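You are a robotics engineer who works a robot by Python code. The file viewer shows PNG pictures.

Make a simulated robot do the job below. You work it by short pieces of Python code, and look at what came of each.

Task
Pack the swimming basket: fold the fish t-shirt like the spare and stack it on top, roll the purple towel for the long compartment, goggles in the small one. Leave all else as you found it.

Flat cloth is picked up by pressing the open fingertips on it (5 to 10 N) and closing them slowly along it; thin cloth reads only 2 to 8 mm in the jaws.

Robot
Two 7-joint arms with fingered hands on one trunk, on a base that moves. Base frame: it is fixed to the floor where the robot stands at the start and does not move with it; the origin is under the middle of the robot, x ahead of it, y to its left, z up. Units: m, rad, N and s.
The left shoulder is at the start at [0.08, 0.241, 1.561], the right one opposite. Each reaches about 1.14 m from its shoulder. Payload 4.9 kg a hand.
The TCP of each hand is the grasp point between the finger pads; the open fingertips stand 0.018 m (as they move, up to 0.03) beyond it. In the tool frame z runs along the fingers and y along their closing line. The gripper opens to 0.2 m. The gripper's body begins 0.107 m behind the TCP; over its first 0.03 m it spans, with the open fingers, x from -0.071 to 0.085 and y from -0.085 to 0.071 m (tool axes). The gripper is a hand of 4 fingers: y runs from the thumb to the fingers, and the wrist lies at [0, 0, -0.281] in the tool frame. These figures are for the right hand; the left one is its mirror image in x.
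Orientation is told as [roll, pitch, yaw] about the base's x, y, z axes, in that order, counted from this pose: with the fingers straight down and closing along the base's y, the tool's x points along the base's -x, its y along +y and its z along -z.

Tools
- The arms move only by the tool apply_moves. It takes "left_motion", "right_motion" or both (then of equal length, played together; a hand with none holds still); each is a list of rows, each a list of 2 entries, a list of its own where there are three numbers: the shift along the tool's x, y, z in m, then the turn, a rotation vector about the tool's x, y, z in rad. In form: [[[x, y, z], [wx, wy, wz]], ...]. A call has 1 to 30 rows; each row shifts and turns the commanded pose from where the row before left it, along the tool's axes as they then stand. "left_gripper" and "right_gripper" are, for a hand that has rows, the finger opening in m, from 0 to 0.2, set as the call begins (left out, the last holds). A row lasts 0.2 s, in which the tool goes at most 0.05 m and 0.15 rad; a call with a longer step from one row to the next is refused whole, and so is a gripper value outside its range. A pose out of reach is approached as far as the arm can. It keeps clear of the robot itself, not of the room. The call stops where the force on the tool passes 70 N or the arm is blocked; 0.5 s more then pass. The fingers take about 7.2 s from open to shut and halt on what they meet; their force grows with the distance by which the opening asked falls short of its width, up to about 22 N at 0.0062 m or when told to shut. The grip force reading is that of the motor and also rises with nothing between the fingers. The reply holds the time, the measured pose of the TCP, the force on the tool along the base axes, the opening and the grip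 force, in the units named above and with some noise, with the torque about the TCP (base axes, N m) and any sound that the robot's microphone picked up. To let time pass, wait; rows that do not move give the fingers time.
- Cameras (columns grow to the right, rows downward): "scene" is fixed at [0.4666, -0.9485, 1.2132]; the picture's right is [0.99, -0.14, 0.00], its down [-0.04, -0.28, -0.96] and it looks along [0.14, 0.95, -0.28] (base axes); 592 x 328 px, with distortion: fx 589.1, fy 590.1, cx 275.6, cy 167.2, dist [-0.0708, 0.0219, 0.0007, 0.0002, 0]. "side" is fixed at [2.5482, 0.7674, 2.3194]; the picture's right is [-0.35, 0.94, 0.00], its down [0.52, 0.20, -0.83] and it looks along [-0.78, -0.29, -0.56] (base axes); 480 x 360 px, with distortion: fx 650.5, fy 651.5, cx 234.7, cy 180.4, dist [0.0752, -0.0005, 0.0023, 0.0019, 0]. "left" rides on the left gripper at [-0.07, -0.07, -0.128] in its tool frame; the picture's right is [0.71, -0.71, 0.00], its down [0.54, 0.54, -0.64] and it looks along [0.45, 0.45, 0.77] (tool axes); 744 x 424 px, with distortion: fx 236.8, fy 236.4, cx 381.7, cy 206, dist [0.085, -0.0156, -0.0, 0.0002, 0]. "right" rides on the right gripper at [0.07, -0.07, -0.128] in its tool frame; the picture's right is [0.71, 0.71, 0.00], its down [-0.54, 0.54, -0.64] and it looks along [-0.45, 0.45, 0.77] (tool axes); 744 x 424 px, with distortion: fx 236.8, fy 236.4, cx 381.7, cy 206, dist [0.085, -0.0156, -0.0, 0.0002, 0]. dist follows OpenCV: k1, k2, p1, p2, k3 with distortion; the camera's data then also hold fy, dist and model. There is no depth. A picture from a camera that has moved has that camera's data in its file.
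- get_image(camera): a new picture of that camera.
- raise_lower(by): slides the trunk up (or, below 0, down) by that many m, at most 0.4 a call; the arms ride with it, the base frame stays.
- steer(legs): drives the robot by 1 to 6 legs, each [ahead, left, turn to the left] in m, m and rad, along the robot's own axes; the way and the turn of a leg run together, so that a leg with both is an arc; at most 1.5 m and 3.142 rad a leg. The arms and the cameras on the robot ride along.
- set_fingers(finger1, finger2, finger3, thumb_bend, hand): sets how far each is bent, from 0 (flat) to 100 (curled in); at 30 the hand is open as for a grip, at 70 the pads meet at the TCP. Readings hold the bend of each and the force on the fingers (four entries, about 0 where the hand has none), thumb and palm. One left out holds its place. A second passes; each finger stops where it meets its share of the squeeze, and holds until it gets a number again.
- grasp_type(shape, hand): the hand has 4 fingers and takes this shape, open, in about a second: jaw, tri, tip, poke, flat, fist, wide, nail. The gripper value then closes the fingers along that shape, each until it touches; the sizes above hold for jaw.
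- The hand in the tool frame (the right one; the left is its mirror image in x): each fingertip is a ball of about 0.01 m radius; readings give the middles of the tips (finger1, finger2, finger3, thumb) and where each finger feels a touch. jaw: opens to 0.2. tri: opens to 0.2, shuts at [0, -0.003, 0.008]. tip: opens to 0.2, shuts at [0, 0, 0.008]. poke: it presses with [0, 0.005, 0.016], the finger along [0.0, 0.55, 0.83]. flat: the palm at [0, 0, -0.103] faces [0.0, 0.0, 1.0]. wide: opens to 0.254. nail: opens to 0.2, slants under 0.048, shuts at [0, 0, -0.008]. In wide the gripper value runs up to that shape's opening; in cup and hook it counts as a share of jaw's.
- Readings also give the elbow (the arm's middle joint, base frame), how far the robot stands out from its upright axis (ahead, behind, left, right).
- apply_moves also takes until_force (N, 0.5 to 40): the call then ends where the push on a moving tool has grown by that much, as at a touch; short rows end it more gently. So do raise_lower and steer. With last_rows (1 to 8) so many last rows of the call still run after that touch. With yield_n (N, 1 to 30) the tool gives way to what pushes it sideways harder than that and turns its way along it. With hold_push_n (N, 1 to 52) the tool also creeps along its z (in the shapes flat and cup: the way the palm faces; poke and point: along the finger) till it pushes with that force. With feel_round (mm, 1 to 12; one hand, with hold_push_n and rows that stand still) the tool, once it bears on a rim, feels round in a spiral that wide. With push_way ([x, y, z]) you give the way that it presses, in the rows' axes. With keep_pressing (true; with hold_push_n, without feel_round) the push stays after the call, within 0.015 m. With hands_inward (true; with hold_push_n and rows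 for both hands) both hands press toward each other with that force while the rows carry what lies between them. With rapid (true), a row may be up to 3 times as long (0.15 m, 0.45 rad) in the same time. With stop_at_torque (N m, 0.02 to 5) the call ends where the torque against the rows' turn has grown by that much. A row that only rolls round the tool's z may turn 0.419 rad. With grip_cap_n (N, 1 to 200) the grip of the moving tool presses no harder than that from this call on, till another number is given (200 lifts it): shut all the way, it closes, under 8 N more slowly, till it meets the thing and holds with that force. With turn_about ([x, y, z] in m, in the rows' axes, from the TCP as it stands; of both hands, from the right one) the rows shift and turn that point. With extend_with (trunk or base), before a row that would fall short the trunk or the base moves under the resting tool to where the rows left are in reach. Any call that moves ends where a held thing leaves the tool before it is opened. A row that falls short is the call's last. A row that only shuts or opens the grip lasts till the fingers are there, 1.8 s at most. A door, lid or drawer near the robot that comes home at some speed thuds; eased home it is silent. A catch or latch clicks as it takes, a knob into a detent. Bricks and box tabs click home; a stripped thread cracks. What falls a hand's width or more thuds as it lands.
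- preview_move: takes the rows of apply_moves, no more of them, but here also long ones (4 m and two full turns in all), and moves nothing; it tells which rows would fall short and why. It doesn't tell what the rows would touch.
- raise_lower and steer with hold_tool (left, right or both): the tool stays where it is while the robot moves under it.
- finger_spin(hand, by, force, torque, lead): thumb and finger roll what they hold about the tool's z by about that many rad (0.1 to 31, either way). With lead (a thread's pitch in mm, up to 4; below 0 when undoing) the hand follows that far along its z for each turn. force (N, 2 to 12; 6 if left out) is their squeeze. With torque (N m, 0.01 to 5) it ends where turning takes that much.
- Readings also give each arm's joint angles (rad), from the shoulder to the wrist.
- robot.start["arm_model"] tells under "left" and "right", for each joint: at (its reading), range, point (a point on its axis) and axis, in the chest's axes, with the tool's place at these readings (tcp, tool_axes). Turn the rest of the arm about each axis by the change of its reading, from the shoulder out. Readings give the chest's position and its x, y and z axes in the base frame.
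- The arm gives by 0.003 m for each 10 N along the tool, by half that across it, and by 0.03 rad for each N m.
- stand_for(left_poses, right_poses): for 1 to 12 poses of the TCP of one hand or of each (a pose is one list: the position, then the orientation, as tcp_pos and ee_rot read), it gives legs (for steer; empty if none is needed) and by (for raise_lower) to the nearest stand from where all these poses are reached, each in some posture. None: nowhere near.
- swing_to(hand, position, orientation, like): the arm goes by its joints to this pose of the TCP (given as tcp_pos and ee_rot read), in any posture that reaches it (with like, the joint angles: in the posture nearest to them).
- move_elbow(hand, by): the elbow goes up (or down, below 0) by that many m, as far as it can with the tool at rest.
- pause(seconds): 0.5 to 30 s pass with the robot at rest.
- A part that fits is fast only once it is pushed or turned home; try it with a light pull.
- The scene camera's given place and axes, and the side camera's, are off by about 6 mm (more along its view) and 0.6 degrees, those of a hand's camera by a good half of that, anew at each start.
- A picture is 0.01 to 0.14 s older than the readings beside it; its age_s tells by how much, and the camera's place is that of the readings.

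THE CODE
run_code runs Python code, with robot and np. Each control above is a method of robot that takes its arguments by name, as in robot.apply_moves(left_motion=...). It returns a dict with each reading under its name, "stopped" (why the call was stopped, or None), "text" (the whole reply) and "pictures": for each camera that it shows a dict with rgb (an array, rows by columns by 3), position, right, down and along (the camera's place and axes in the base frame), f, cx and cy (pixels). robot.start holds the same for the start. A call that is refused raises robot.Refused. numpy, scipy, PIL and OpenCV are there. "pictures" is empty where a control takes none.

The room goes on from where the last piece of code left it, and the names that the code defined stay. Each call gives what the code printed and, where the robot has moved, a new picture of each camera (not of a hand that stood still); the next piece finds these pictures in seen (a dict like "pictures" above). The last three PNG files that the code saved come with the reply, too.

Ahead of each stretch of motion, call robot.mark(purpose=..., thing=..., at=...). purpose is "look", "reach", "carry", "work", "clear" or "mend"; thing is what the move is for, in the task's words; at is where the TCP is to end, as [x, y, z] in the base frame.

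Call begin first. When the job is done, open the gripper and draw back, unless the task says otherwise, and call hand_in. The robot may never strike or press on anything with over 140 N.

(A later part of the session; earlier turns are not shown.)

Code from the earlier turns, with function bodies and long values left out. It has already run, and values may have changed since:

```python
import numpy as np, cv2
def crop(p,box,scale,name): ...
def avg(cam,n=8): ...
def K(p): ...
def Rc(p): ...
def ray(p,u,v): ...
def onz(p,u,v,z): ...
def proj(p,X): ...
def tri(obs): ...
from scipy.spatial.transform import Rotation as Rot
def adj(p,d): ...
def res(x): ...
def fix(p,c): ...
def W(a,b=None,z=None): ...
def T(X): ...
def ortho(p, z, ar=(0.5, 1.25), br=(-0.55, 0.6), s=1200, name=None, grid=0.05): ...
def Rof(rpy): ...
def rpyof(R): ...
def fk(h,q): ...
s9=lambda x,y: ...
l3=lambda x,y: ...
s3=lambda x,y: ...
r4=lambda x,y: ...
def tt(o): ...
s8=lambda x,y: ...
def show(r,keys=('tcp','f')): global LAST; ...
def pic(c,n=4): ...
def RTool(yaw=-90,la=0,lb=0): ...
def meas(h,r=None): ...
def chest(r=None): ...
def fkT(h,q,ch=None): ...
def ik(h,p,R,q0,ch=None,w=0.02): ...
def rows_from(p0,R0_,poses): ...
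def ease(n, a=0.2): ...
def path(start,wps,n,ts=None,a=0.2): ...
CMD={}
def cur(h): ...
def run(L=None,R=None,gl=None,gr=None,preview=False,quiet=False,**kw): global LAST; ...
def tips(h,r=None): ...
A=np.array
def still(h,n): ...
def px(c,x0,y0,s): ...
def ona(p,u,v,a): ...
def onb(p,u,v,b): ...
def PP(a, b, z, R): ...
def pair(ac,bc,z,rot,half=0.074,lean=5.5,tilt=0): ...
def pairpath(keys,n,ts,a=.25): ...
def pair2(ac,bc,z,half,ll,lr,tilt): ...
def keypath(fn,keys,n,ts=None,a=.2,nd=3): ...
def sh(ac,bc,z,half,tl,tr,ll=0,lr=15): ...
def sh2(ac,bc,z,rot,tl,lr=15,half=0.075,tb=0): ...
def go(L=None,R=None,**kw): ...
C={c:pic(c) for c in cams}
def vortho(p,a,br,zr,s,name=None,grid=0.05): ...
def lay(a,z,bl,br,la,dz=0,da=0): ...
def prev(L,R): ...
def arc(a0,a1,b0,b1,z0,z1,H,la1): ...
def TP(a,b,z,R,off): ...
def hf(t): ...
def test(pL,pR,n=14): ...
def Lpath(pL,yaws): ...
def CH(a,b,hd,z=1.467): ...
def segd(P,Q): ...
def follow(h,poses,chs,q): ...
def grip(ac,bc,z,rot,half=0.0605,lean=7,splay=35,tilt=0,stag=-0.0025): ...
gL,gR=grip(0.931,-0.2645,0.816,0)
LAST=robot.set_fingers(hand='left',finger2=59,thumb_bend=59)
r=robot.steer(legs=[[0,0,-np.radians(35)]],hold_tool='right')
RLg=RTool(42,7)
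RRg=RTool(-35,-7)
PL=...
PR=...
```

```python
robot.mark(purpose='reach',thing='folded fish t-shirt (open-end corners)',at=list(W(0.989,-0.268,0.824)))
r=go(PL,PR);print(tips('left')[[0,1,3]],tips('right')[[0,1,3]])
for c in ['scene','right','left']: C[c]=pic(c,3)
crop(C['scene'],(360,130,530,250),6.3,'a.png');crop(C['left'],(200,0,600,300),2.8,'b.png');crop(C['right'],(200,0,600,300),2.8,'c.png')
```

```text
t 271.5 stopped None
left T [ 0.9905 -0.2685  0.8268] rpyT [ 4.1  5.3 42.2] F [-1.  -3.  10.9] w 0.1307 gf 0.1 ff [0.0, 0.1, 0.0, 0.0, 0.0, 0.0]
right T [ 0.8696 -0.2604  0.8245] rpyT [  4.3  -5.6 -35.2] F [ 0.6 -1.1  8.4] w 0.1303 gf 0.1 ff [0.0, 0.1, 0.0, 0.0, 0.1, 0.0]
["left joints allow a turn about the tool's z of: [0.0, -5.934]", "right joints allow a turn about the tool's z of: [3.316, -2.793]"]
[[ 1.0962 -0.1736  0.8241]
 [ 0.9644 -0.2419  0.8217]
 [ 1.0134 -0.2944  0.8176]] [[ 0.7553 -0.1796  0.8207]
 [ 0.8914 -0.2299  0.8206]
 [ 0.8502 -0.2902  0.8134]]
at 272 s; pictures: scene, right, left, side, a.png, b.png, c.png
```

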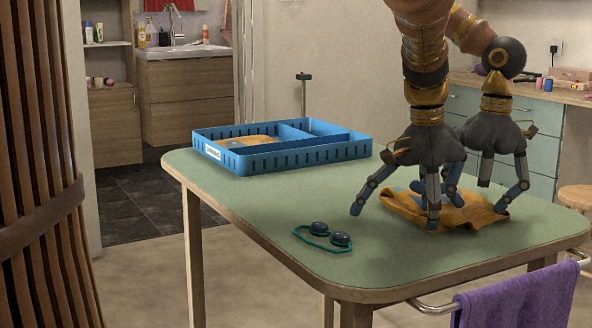

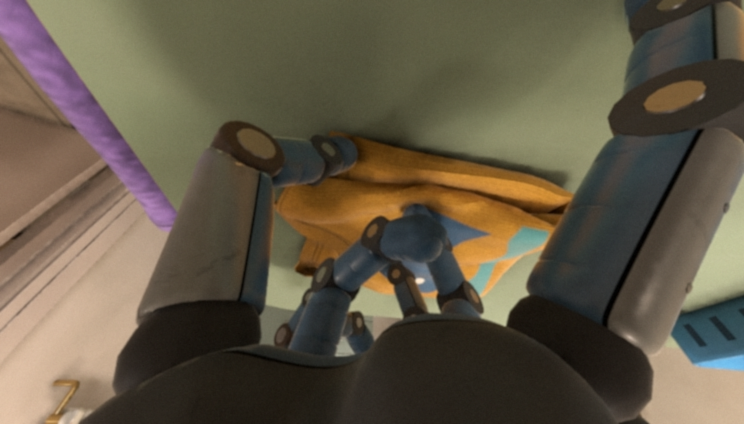

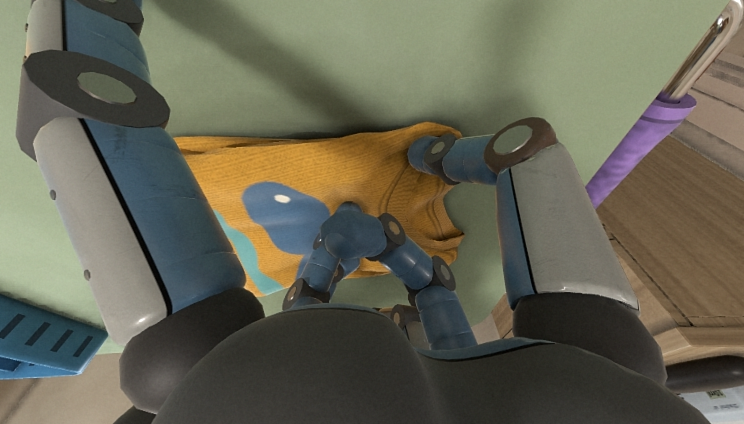

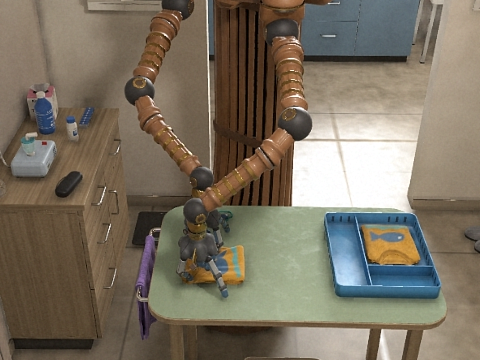

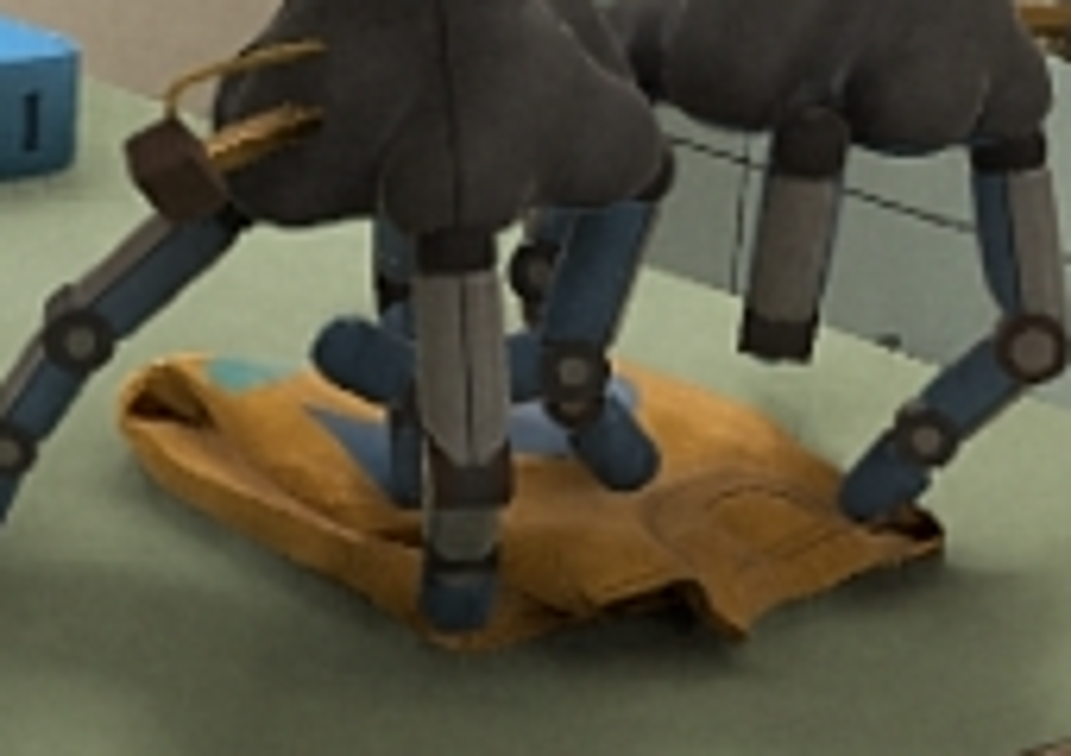

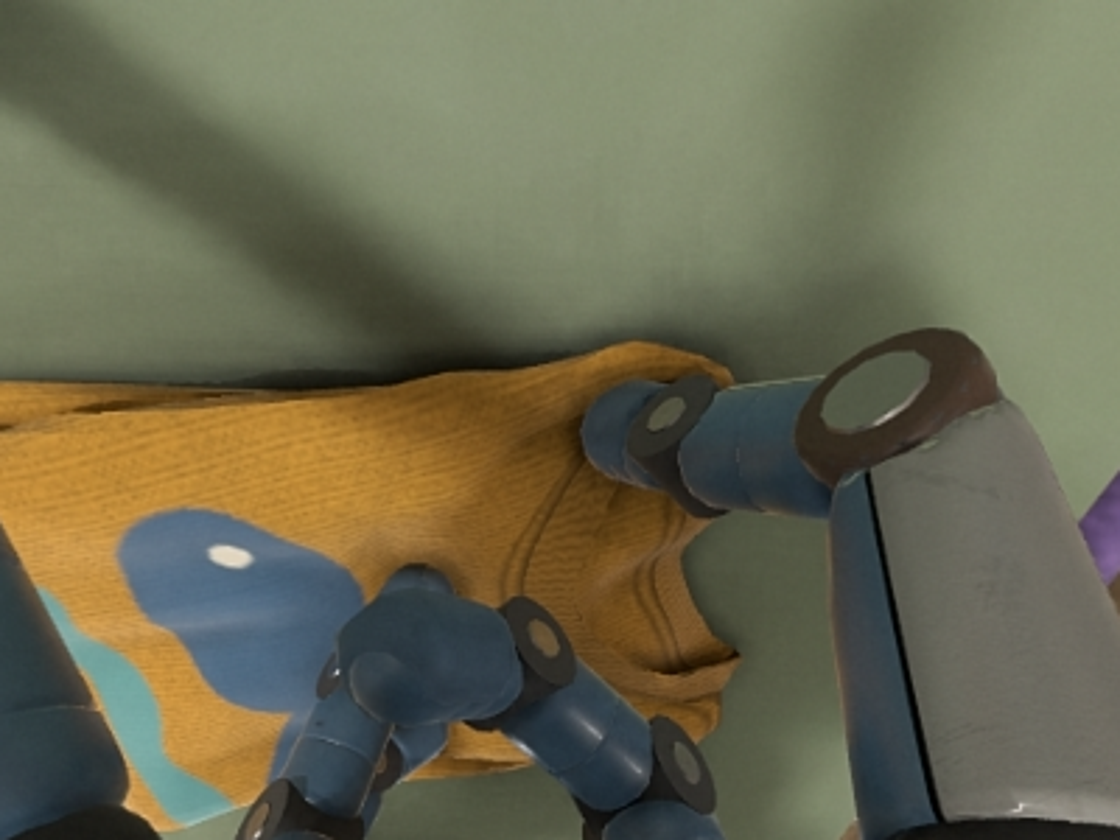

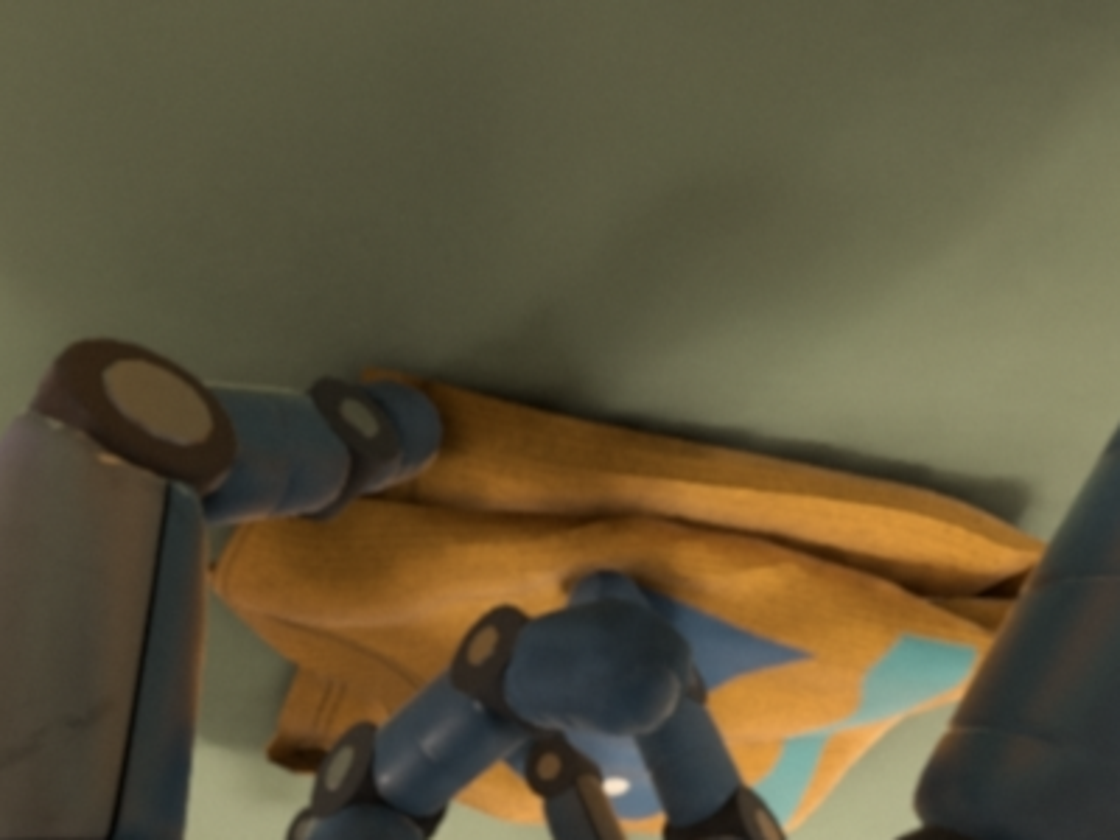

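```python
r=robot.set_fingers(hand='right',finger2=64,thumb_bend=65)
r=robot.set_fingers(hand='left',finger2=70,thumb_bend=74)
r=robot.set_fingers(hand='right',finger2=70,thumb_bend=74);show(r);print(r['left_bend'],r['right_bend'])
tl=tips('left');tr=tips('right');print(tl[[1,3]],tr[[1,3]],np.linalg.norm(tl[1]-tl[3]),np.linalg.norm(tr[1]-tr[3]))
for c in ['scene','right','left']: C[c]=pic(c,3)
crop(C['scene'],(360,130,530,250),6.3,'a.png');crop(C['left'],(200,0,600,300),2.8,'b.png');crop(C['right'],(200,0,600,300),2.8,'c.png')
```

```text
t 275.5 stopped None
left T [ 0.9887 -0.2661  0.8288] rpyT [ 5.7  5.  42.3] F [-4.6  1.6 15.6] w 0.1262 gf 0.2 ff [0.0, 0.0, 0.0, 0.0, 0.1, 0.0]
right T [ 0.8709 -0.2584  0.8284] rpyT [  5.2  -5.8 -35.2] F [ 2.6  2.5 14.8] w 0.125 gf 0.1 ff [0.0, 0.1, 0.1, 0.0, 0.0, 0.1]
[0.0, 61.0, 100.0, 74.0] [6.0, 63.0, 100.0, 74.0]
[[ 0.9686 -0.2468  0.8173]
 [ 0.9887 -0.2666  0.8254]] [[ 0.8878 -0.2399  0.8172]
 [ 0.8712 -0.2581  0.826 ]] 0.029313648698174776 0.026168301435133302
at 276 s; pictures: scene, right, left, side, a.png, b.png, c.png
```

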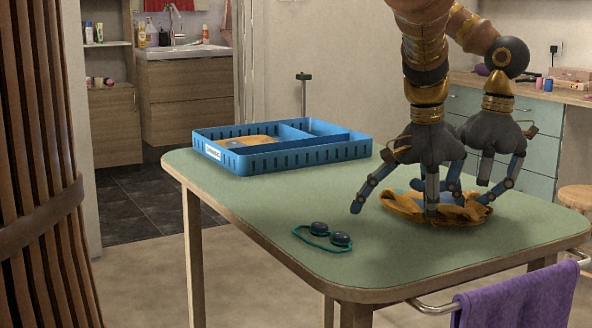

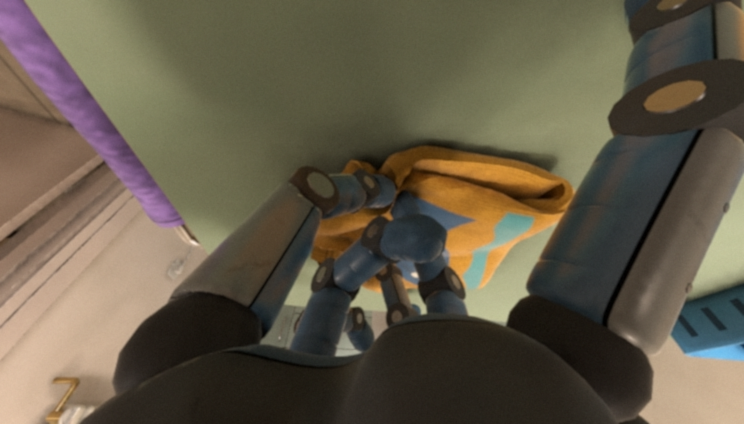

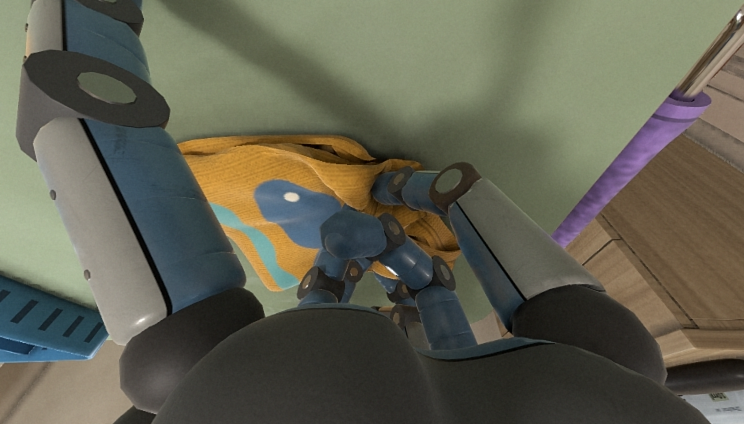

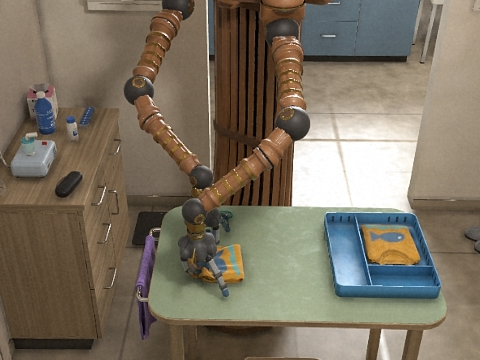

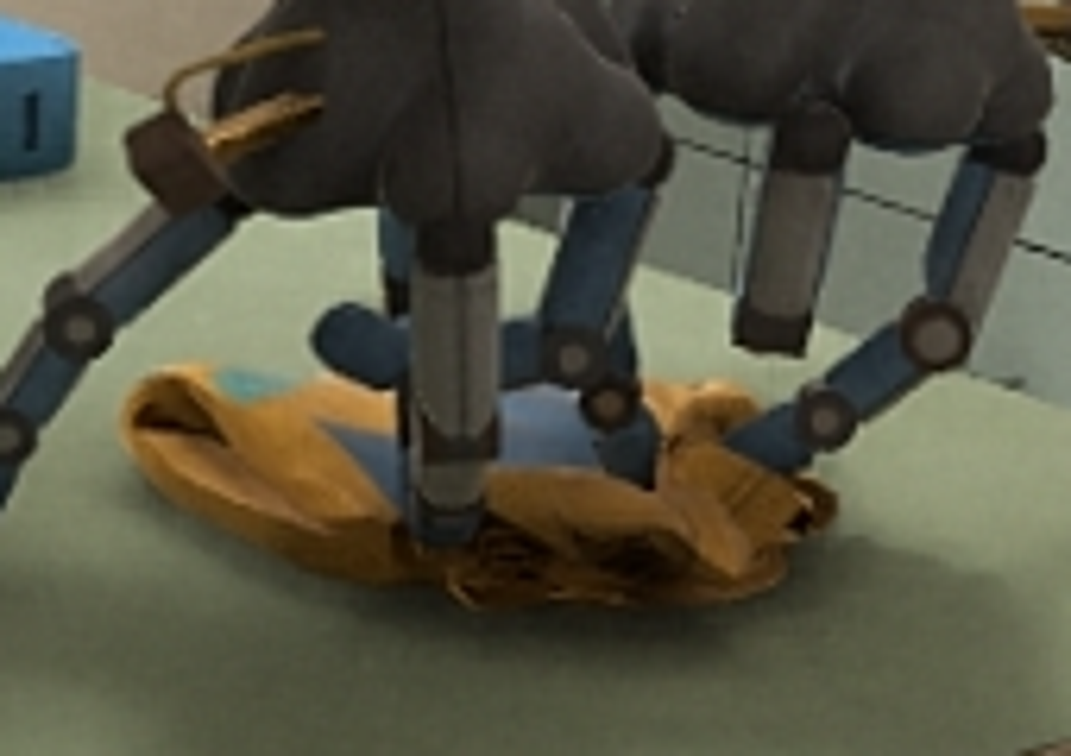

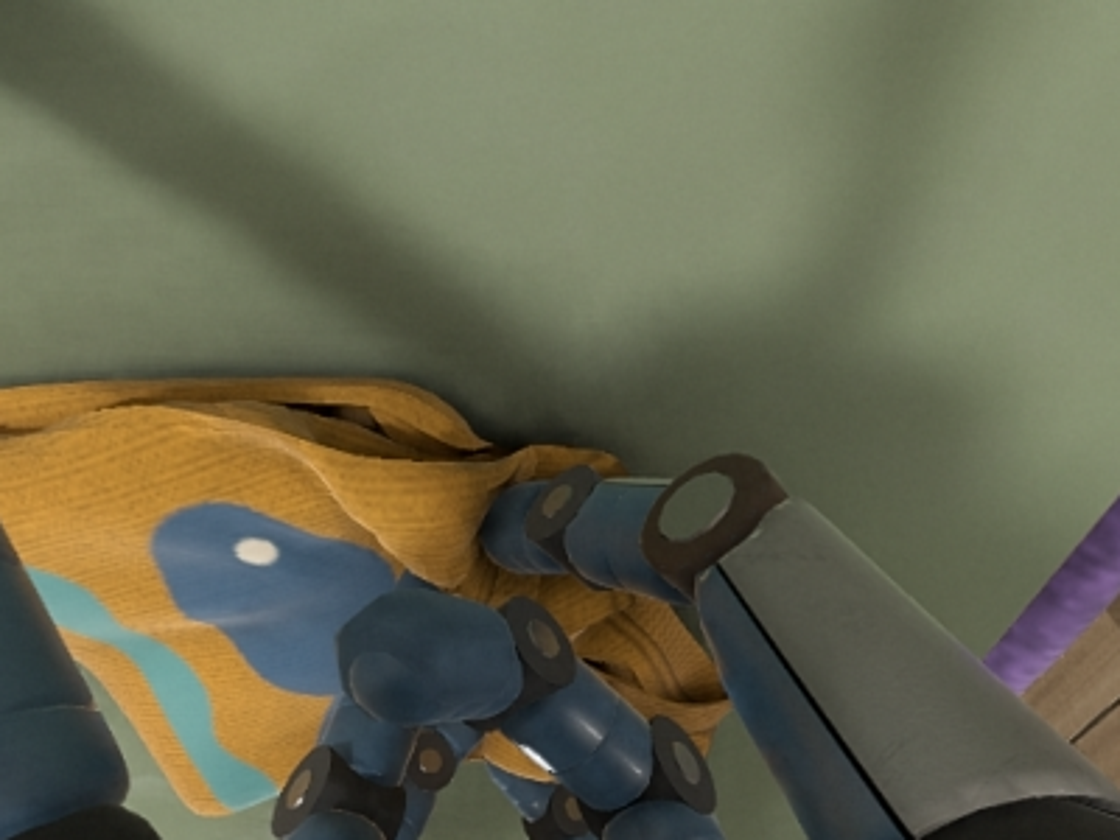

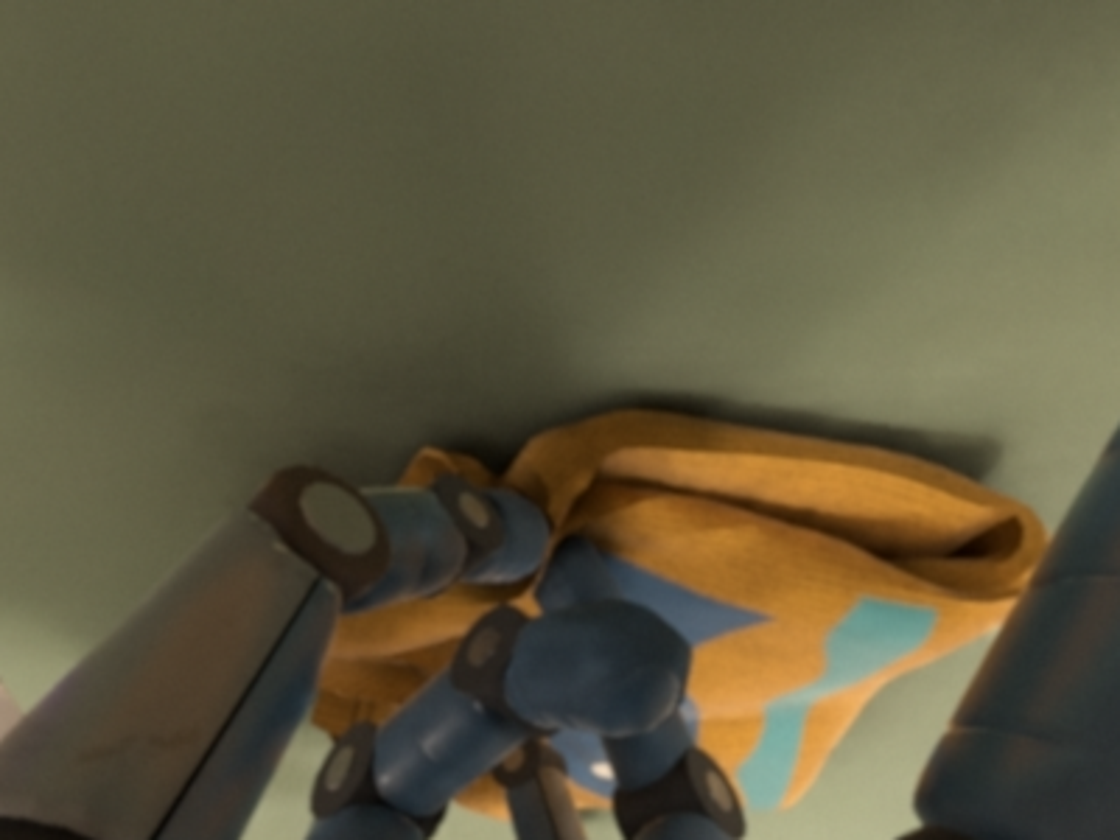

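```python
robot.mark(purpose='carry',thing='folded fish t-shirt',at=list(W(0.986,-0.25,0.88)))
CMD.clear()
PL=path(cur('left'),[PP(0.9865,-0.262,0.835,RTool(42,8)),PP(0.985,-0.25,0.872,RTool(42,9))],8)
PR=path(cur('right'),[PP(0.8725,-0.255,0.835,RTool(-35,-8)),PP(0.874,-0.243,0.872,RTool(-35,-9))],8)
r=run(PL,PR);print(r['left_bend'],r['right_bend'])
tl=tips('left');tr=tips('right');print(tl[[1,3]],tr[[1,3]],np.linalg.norm(tl[1]-tl[3]),np.linalg.norm(tr[1]-tr[3]))
for c in ['scene','right','left']: C[c]=pic(c,3)
crop(C['scene'],(360,130,530,250),6.3,'a.png');crop(C['left'],(200,0,600,300),2.8,'b.png');crop(C['right'],(200,0,600,300),2.8,'c.png')
```

```text
t 278.1 stopped None
left T [ 0.9872 -0.2511  0.8739] rpyT [ 5.1  6.5 42.4] F [-0.4 -2.7 -2. ] w 0.1262 gf 0.1 ff [0.0, 0.0, 0.0, 0.0, 0.1, 0.0]
right T [ 0.8716 -0.2451  0.8729] rpyT [  3.8  -7.1 -35.5] F [ 0.2  0.6 -3.8] w 0.125 gf 0.1 ff [0.0, 0.0, 0.1, 0.0, 0.0, 0.0]
["left joints allow a turn about the tool's z of: [0.0, -5.934]", "right joints allow a turn about the tool's z of: [3.316, -2.967]"]
[0.0, 63.0, 100.0, 73.0] [6.0, 65.0, 100.0, 73.0]
[[ 0.9704 -0.2351  0.8633]
 [ 0.9884 -0.2524  0.8698]] [[ 0.8844 -0.231   0.8621]
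 [ 0.8709 -0.2469  0.87  ]] 0.025762763826887875 0.02229439391416594
at 278 s; pictures: scene, right, left, side, a.png, b.png, c.png
```

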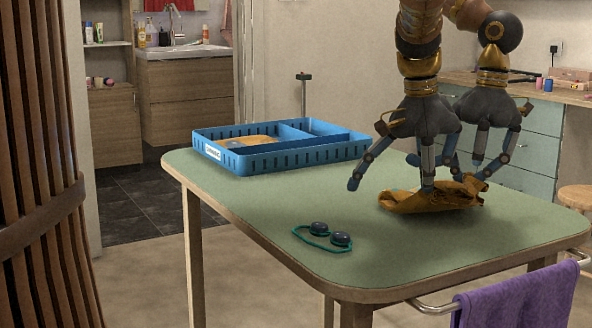

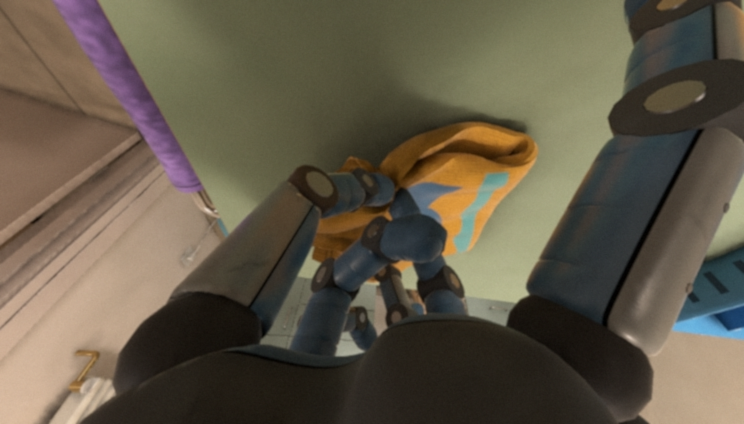

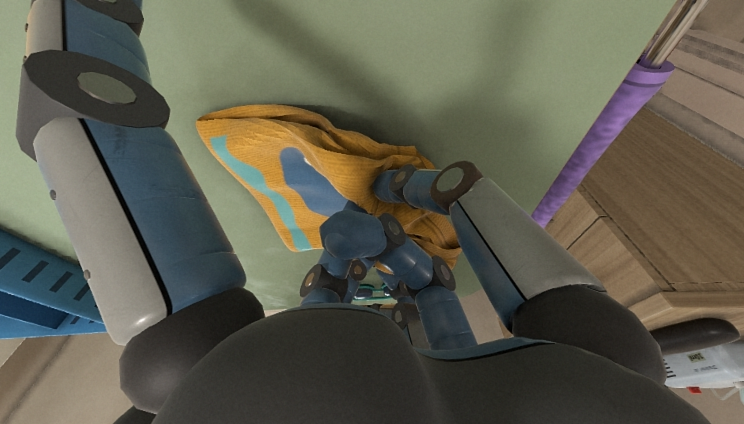

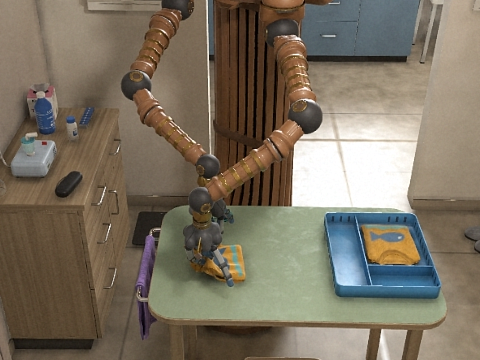

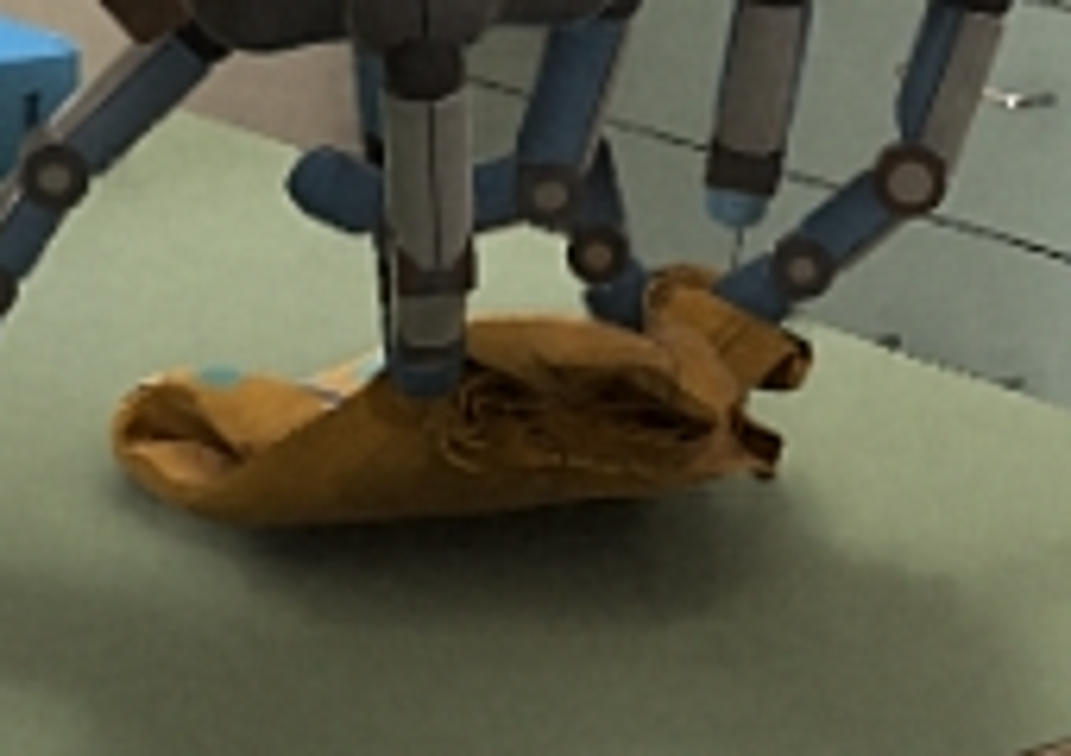

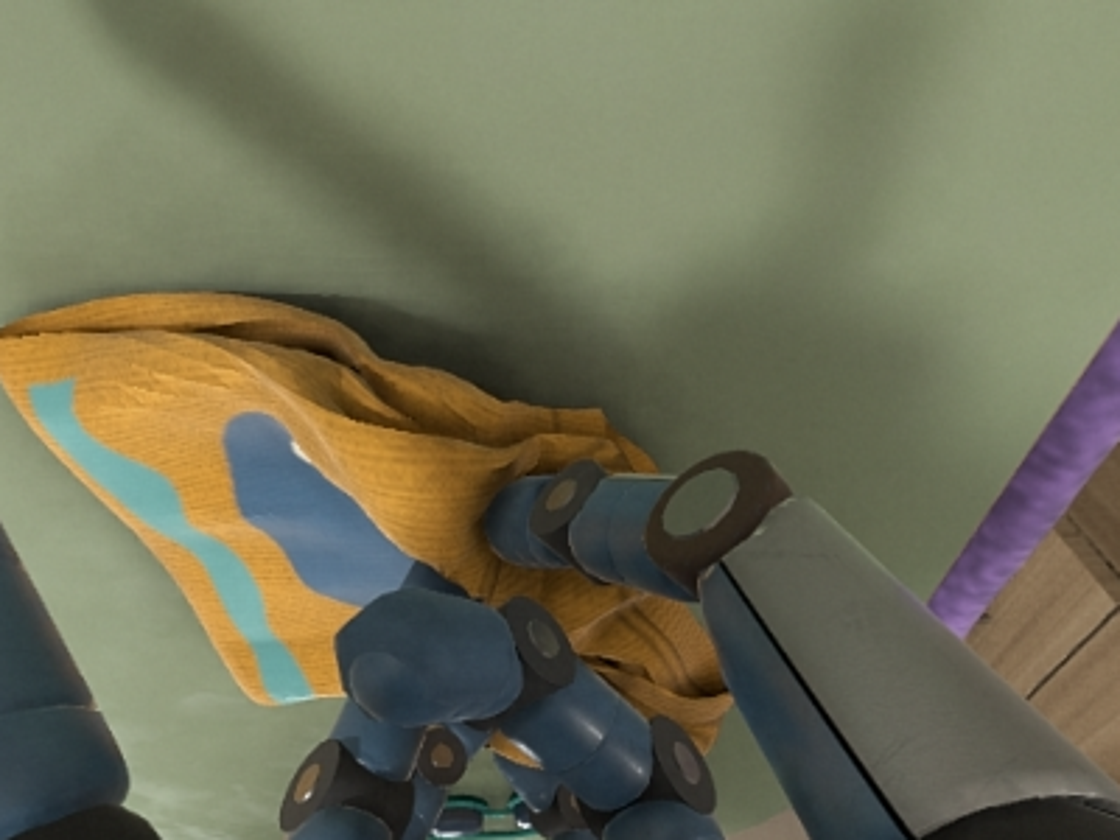

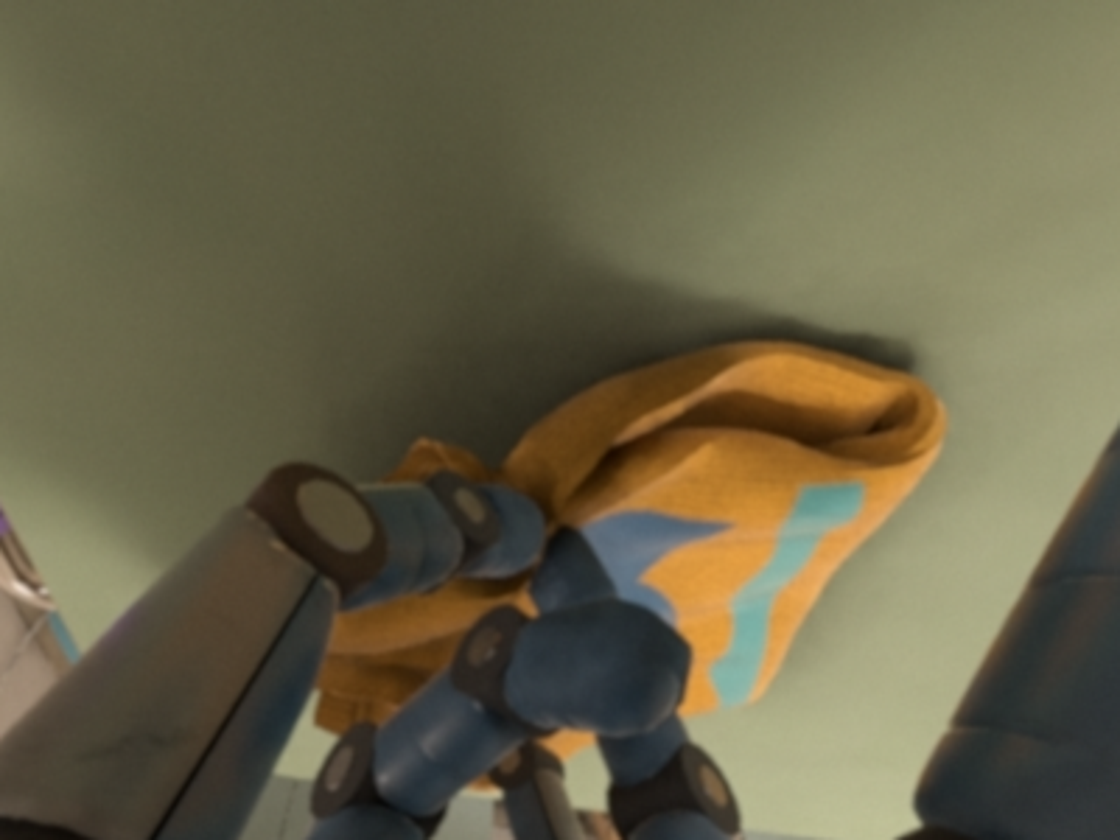

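```python
s_=px('scene',360,130,6.3);l_=px('left',200,0,2.8);r_=px('right',200,0,2.8)
print('far hem',tt([s_(778,440),l_(600,410)]),'near hem',tt([s_(450,455),r_(422,442)]))
def g2(ac,bc,z,rot,tilt=0,half=0.0555,lean=9):
    Z=Rot.from_euler('z',rot,degrees=True).as_matrix();X=Rot.from_euler('x',-tilt,degrees=True).as_matrix()
    o=Z@A([half,-0.0035,0])
    return PP(ac+o[0],bc+o[1],z,Z@X@RTool(42,lean)),PP(ac-o[0],bc-o[1],z,Z@X@RTool(-35,-lean))
Ka=[(0.9295,-0.2465,0.872,0,0),(0.9295,-0.215,0.92,0,-4),(0.9295,-0.18,0.955,1,-8)]
L,R=keypath(g2,Ka,9,a=.3)
r=run(L,R);print(r['left_bend'],r['right_bend'])
for c in ['scene','right','left']: C[c]=pic(c,3)
crop(C['scene'],(360,100,530,250),6.3,'a.png');crop(C['left'],(200,0,600,300),2.8,'b.png');crop(C['right'],(200,0,600,300),2.8,'c.png')
```

```text
far hem (array([ 0.9956, -0.2753,  0.8298]), [array([0.4, 0.2]), array([-0.9,  0.8])]) near hem (array([ 0.865 , -0.2695,  0.8464]), [array([ 0.5, -0.4]), array([ 0.9, -1.4])])
t 281.0 stopped None
left T [ 0.9864 -0.183   0.9623] rpyT [11.9  1.6 43.6] F [-0.9 -0.8 -1. ] w 0.1262 gf 0.0 ff [0.0, 0.1, 0.0, 0.0, 0.0, 0.0]
right T [ 0.8724 -0.1796  0.9629] rpyT [ 12.1  -2.8 -34.7] F [ 0.8 -0.5  0. ] w 0.125 gf 0.0 ff [0.1, 0.0, 0.1, 0.0, 0.0, 0.0]
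["left joints allow a turn about the tool's z of: [0.175, -5.934]", "right joints allow a turn about the tool's z of: [3.142, -2.967]"]
[0.0, 63.0, 100.0, 73.0] [6.0, 65.0, 100.0, 73.0]
at 281 s; pictures: scene, right, left, side, a.png, b.png, c.png
```

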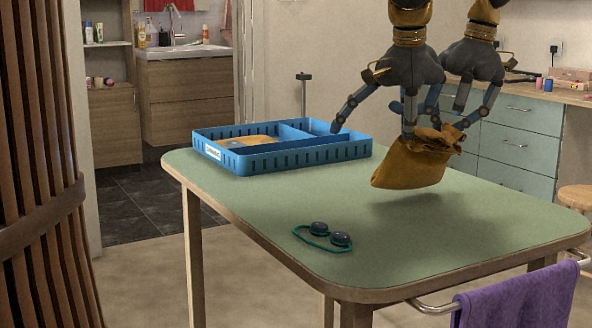

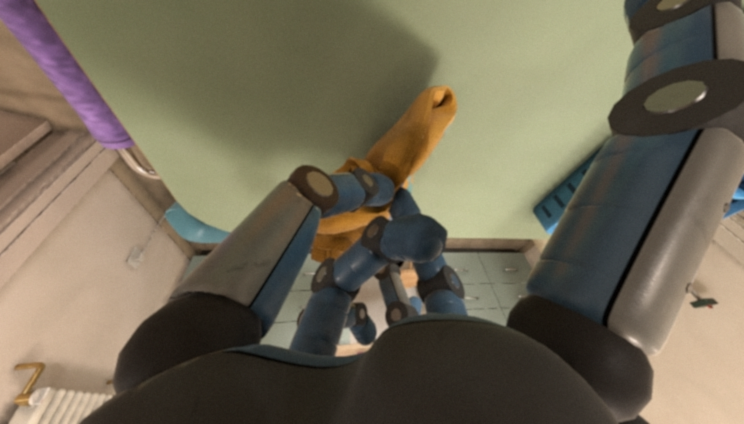

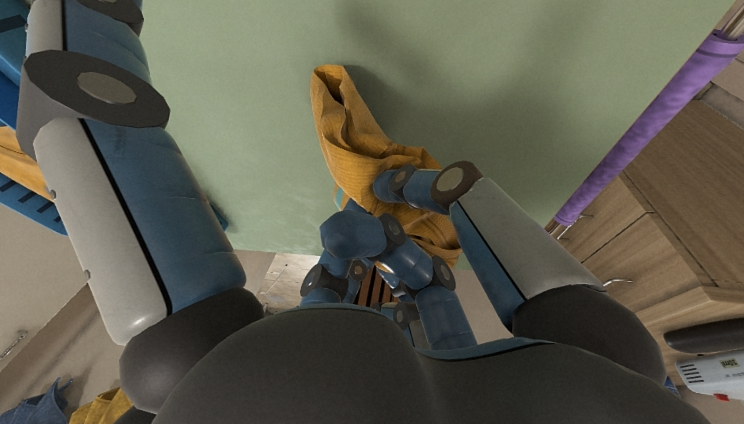

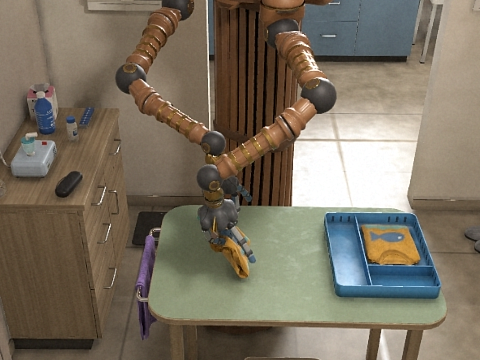

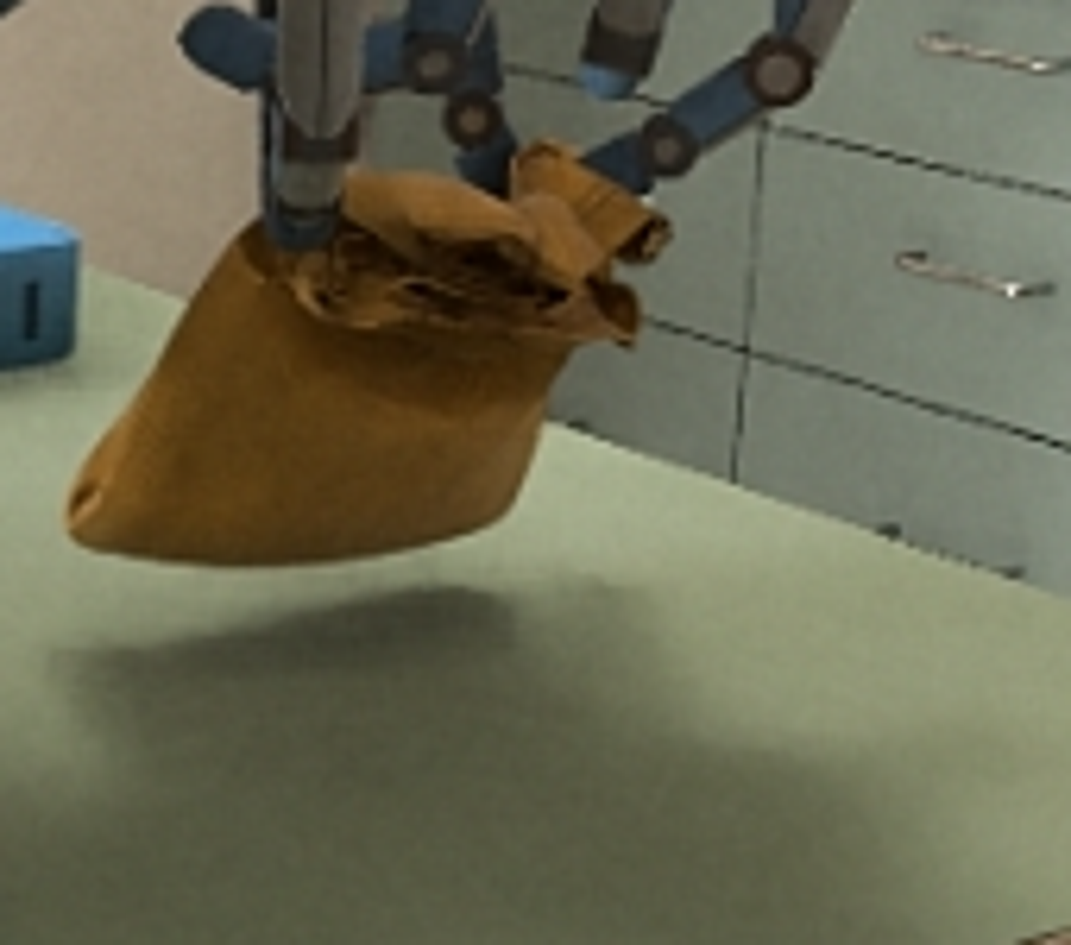

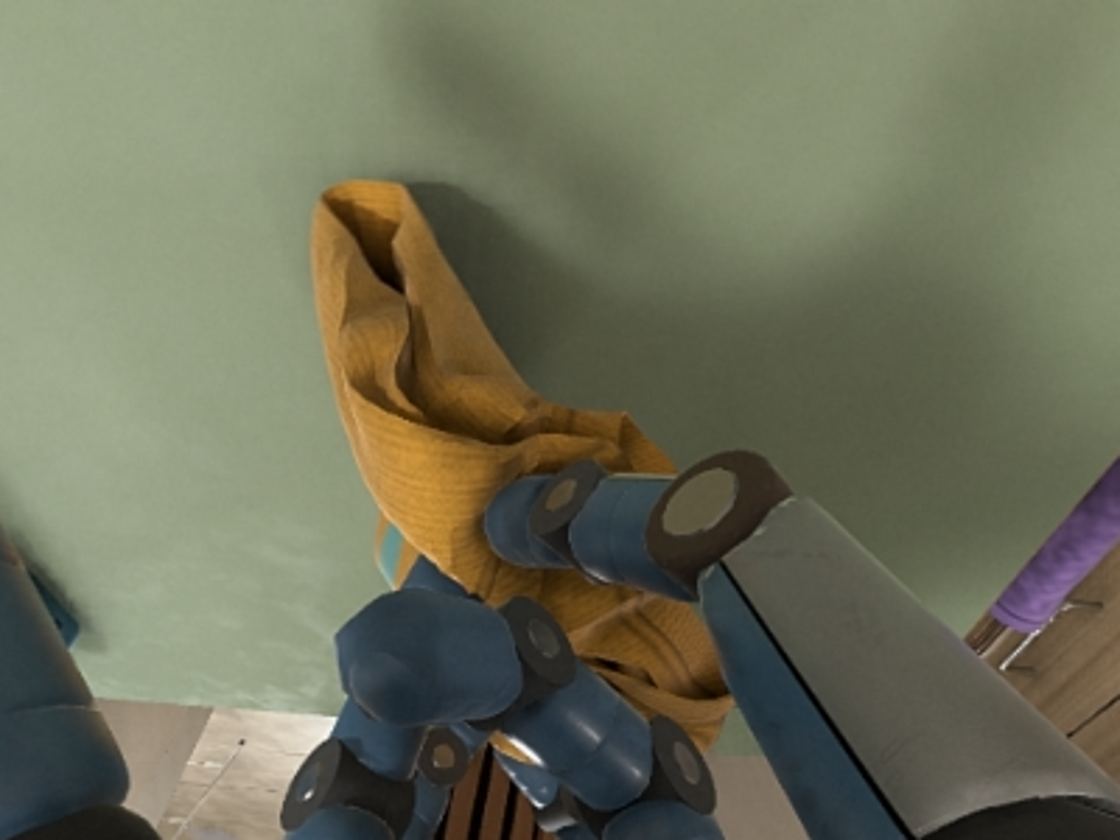

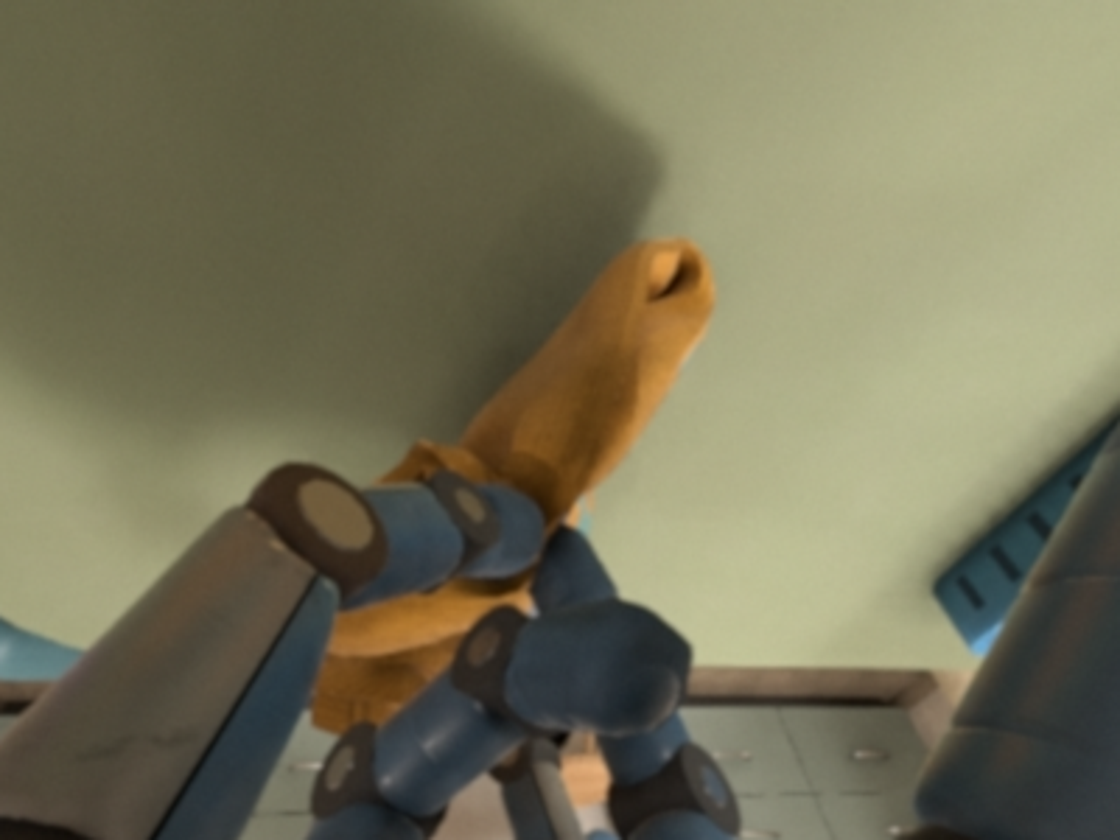

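```python
s_=px('scene',360,100,6.3);l_=px('left',200,0,2.8);r_=px('right',200,0,2.8)
print('near fold corner',tt([s_(72,535),r_(680,243)]),'far',tt([s_(505,505),l_(365,183)]))
robot.mark(purpose='carry',thing='folded fish t-shirt',at=list(W(0.77,0.466,1.03)))
Kb=[Ka[-1],(0.905,-0.175,1.00,10,-8),(0.875,-0.185,1.03,28,-8)]
L,R=keypath(g2,Kb,9,a=.35)
r=run(L,R)
def leg(a,b,hd):
    x,y,h=LAST['robot x, y, heading'];d=W(a,b,0)[:2]-A([x,y]);dt=np.radians(hd+19.0)-h
    c,s=np.cos(h+dt/2),np.sin(h+dt/2);k=np.sinc(dt/2/np.pi)
    return [float((c*d[0]+s*d[1])/k),float((-s*d[0]+c*d[1])/k),float(dt)]
lg=leg(0.215,0.13,-4);print(lg)
r=robot.steer(legs=[lg]);CMD.clear();show(r)
print(T(A(list(r['robot x, y, heading'][:2])+[0])),np.degrees(r['robot x, y, heading'][2])-19,r['left_bend'],r['right_bend'])
for c in ['scene','right','left','side']: C[c]=pic(c,3)
crop(C['scene'],(170,30,390,190),5,'a.png');crop(C['side'],(310,120,460,310),5,'b.png')
```

```text
near fold corner (array([ 0.8469, -0.1071,  0.8369]), [array([ 0.2, -0. ]), array([ 0.5, -0.5])]) far (array([ 1.0212, -0.1192,  0.8264]), [array([-1.5, -0.9]), array([ 2.6, -3. ])])
t 283.6 stopped None
left T [ 0.9279 -0.1611  1.0376] rpyT [12.   1.5 70.7] F [ 0.  -3.1 -0.2] w 0.1262 gf 0.0 ff [0.0, 0.0, 0.1, 0.1, 0.0, 0.1]
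right T [ 0.8231 -0.2108  1.0372] rpyT [11.7 -3.  -7.5] F [-0.1  1.3  0.2] w 0.125 gf 0.1 ff [0.0, 0.1, 0.0, 0.0, 0.0, 0.0]
["left joints allow a turn about the tool's z of: [0.698, -5.585]", "right joints allow a turn about the tool's z of: [3.491, -2.443]"]
[-0.0958642520427214, 0.2670554485679286, 0.5377993877991494]
t 286.4 stopped None
left T [0.8345 0.487  1.0373] rpyT [ 12.1   1.6 101. ] F [ 0.2 -0.9 -0.2] w 0.1262 gf 0.0 ff [0.0, 0.1, 0.1, 0.0, 0.0, 0.1]
right T [0.7689 0.3913 1.0373] rpyT [11.8 -2.9 22.8] F [-0.6  0.4 -0.1] w 0.125 gf 0.1 ff [0.0, 0.1, 0.0, 0.1, 0.0, 0.1]
[0.2152 0.1361 0.    ] -4.5614635627032545 [0.0, 63.0, 100.0, 73.0] [6.0, 65.0, 100.0, 73.0]
at 287 s; pictures: scene, right, left, side, a.png, b.png
```

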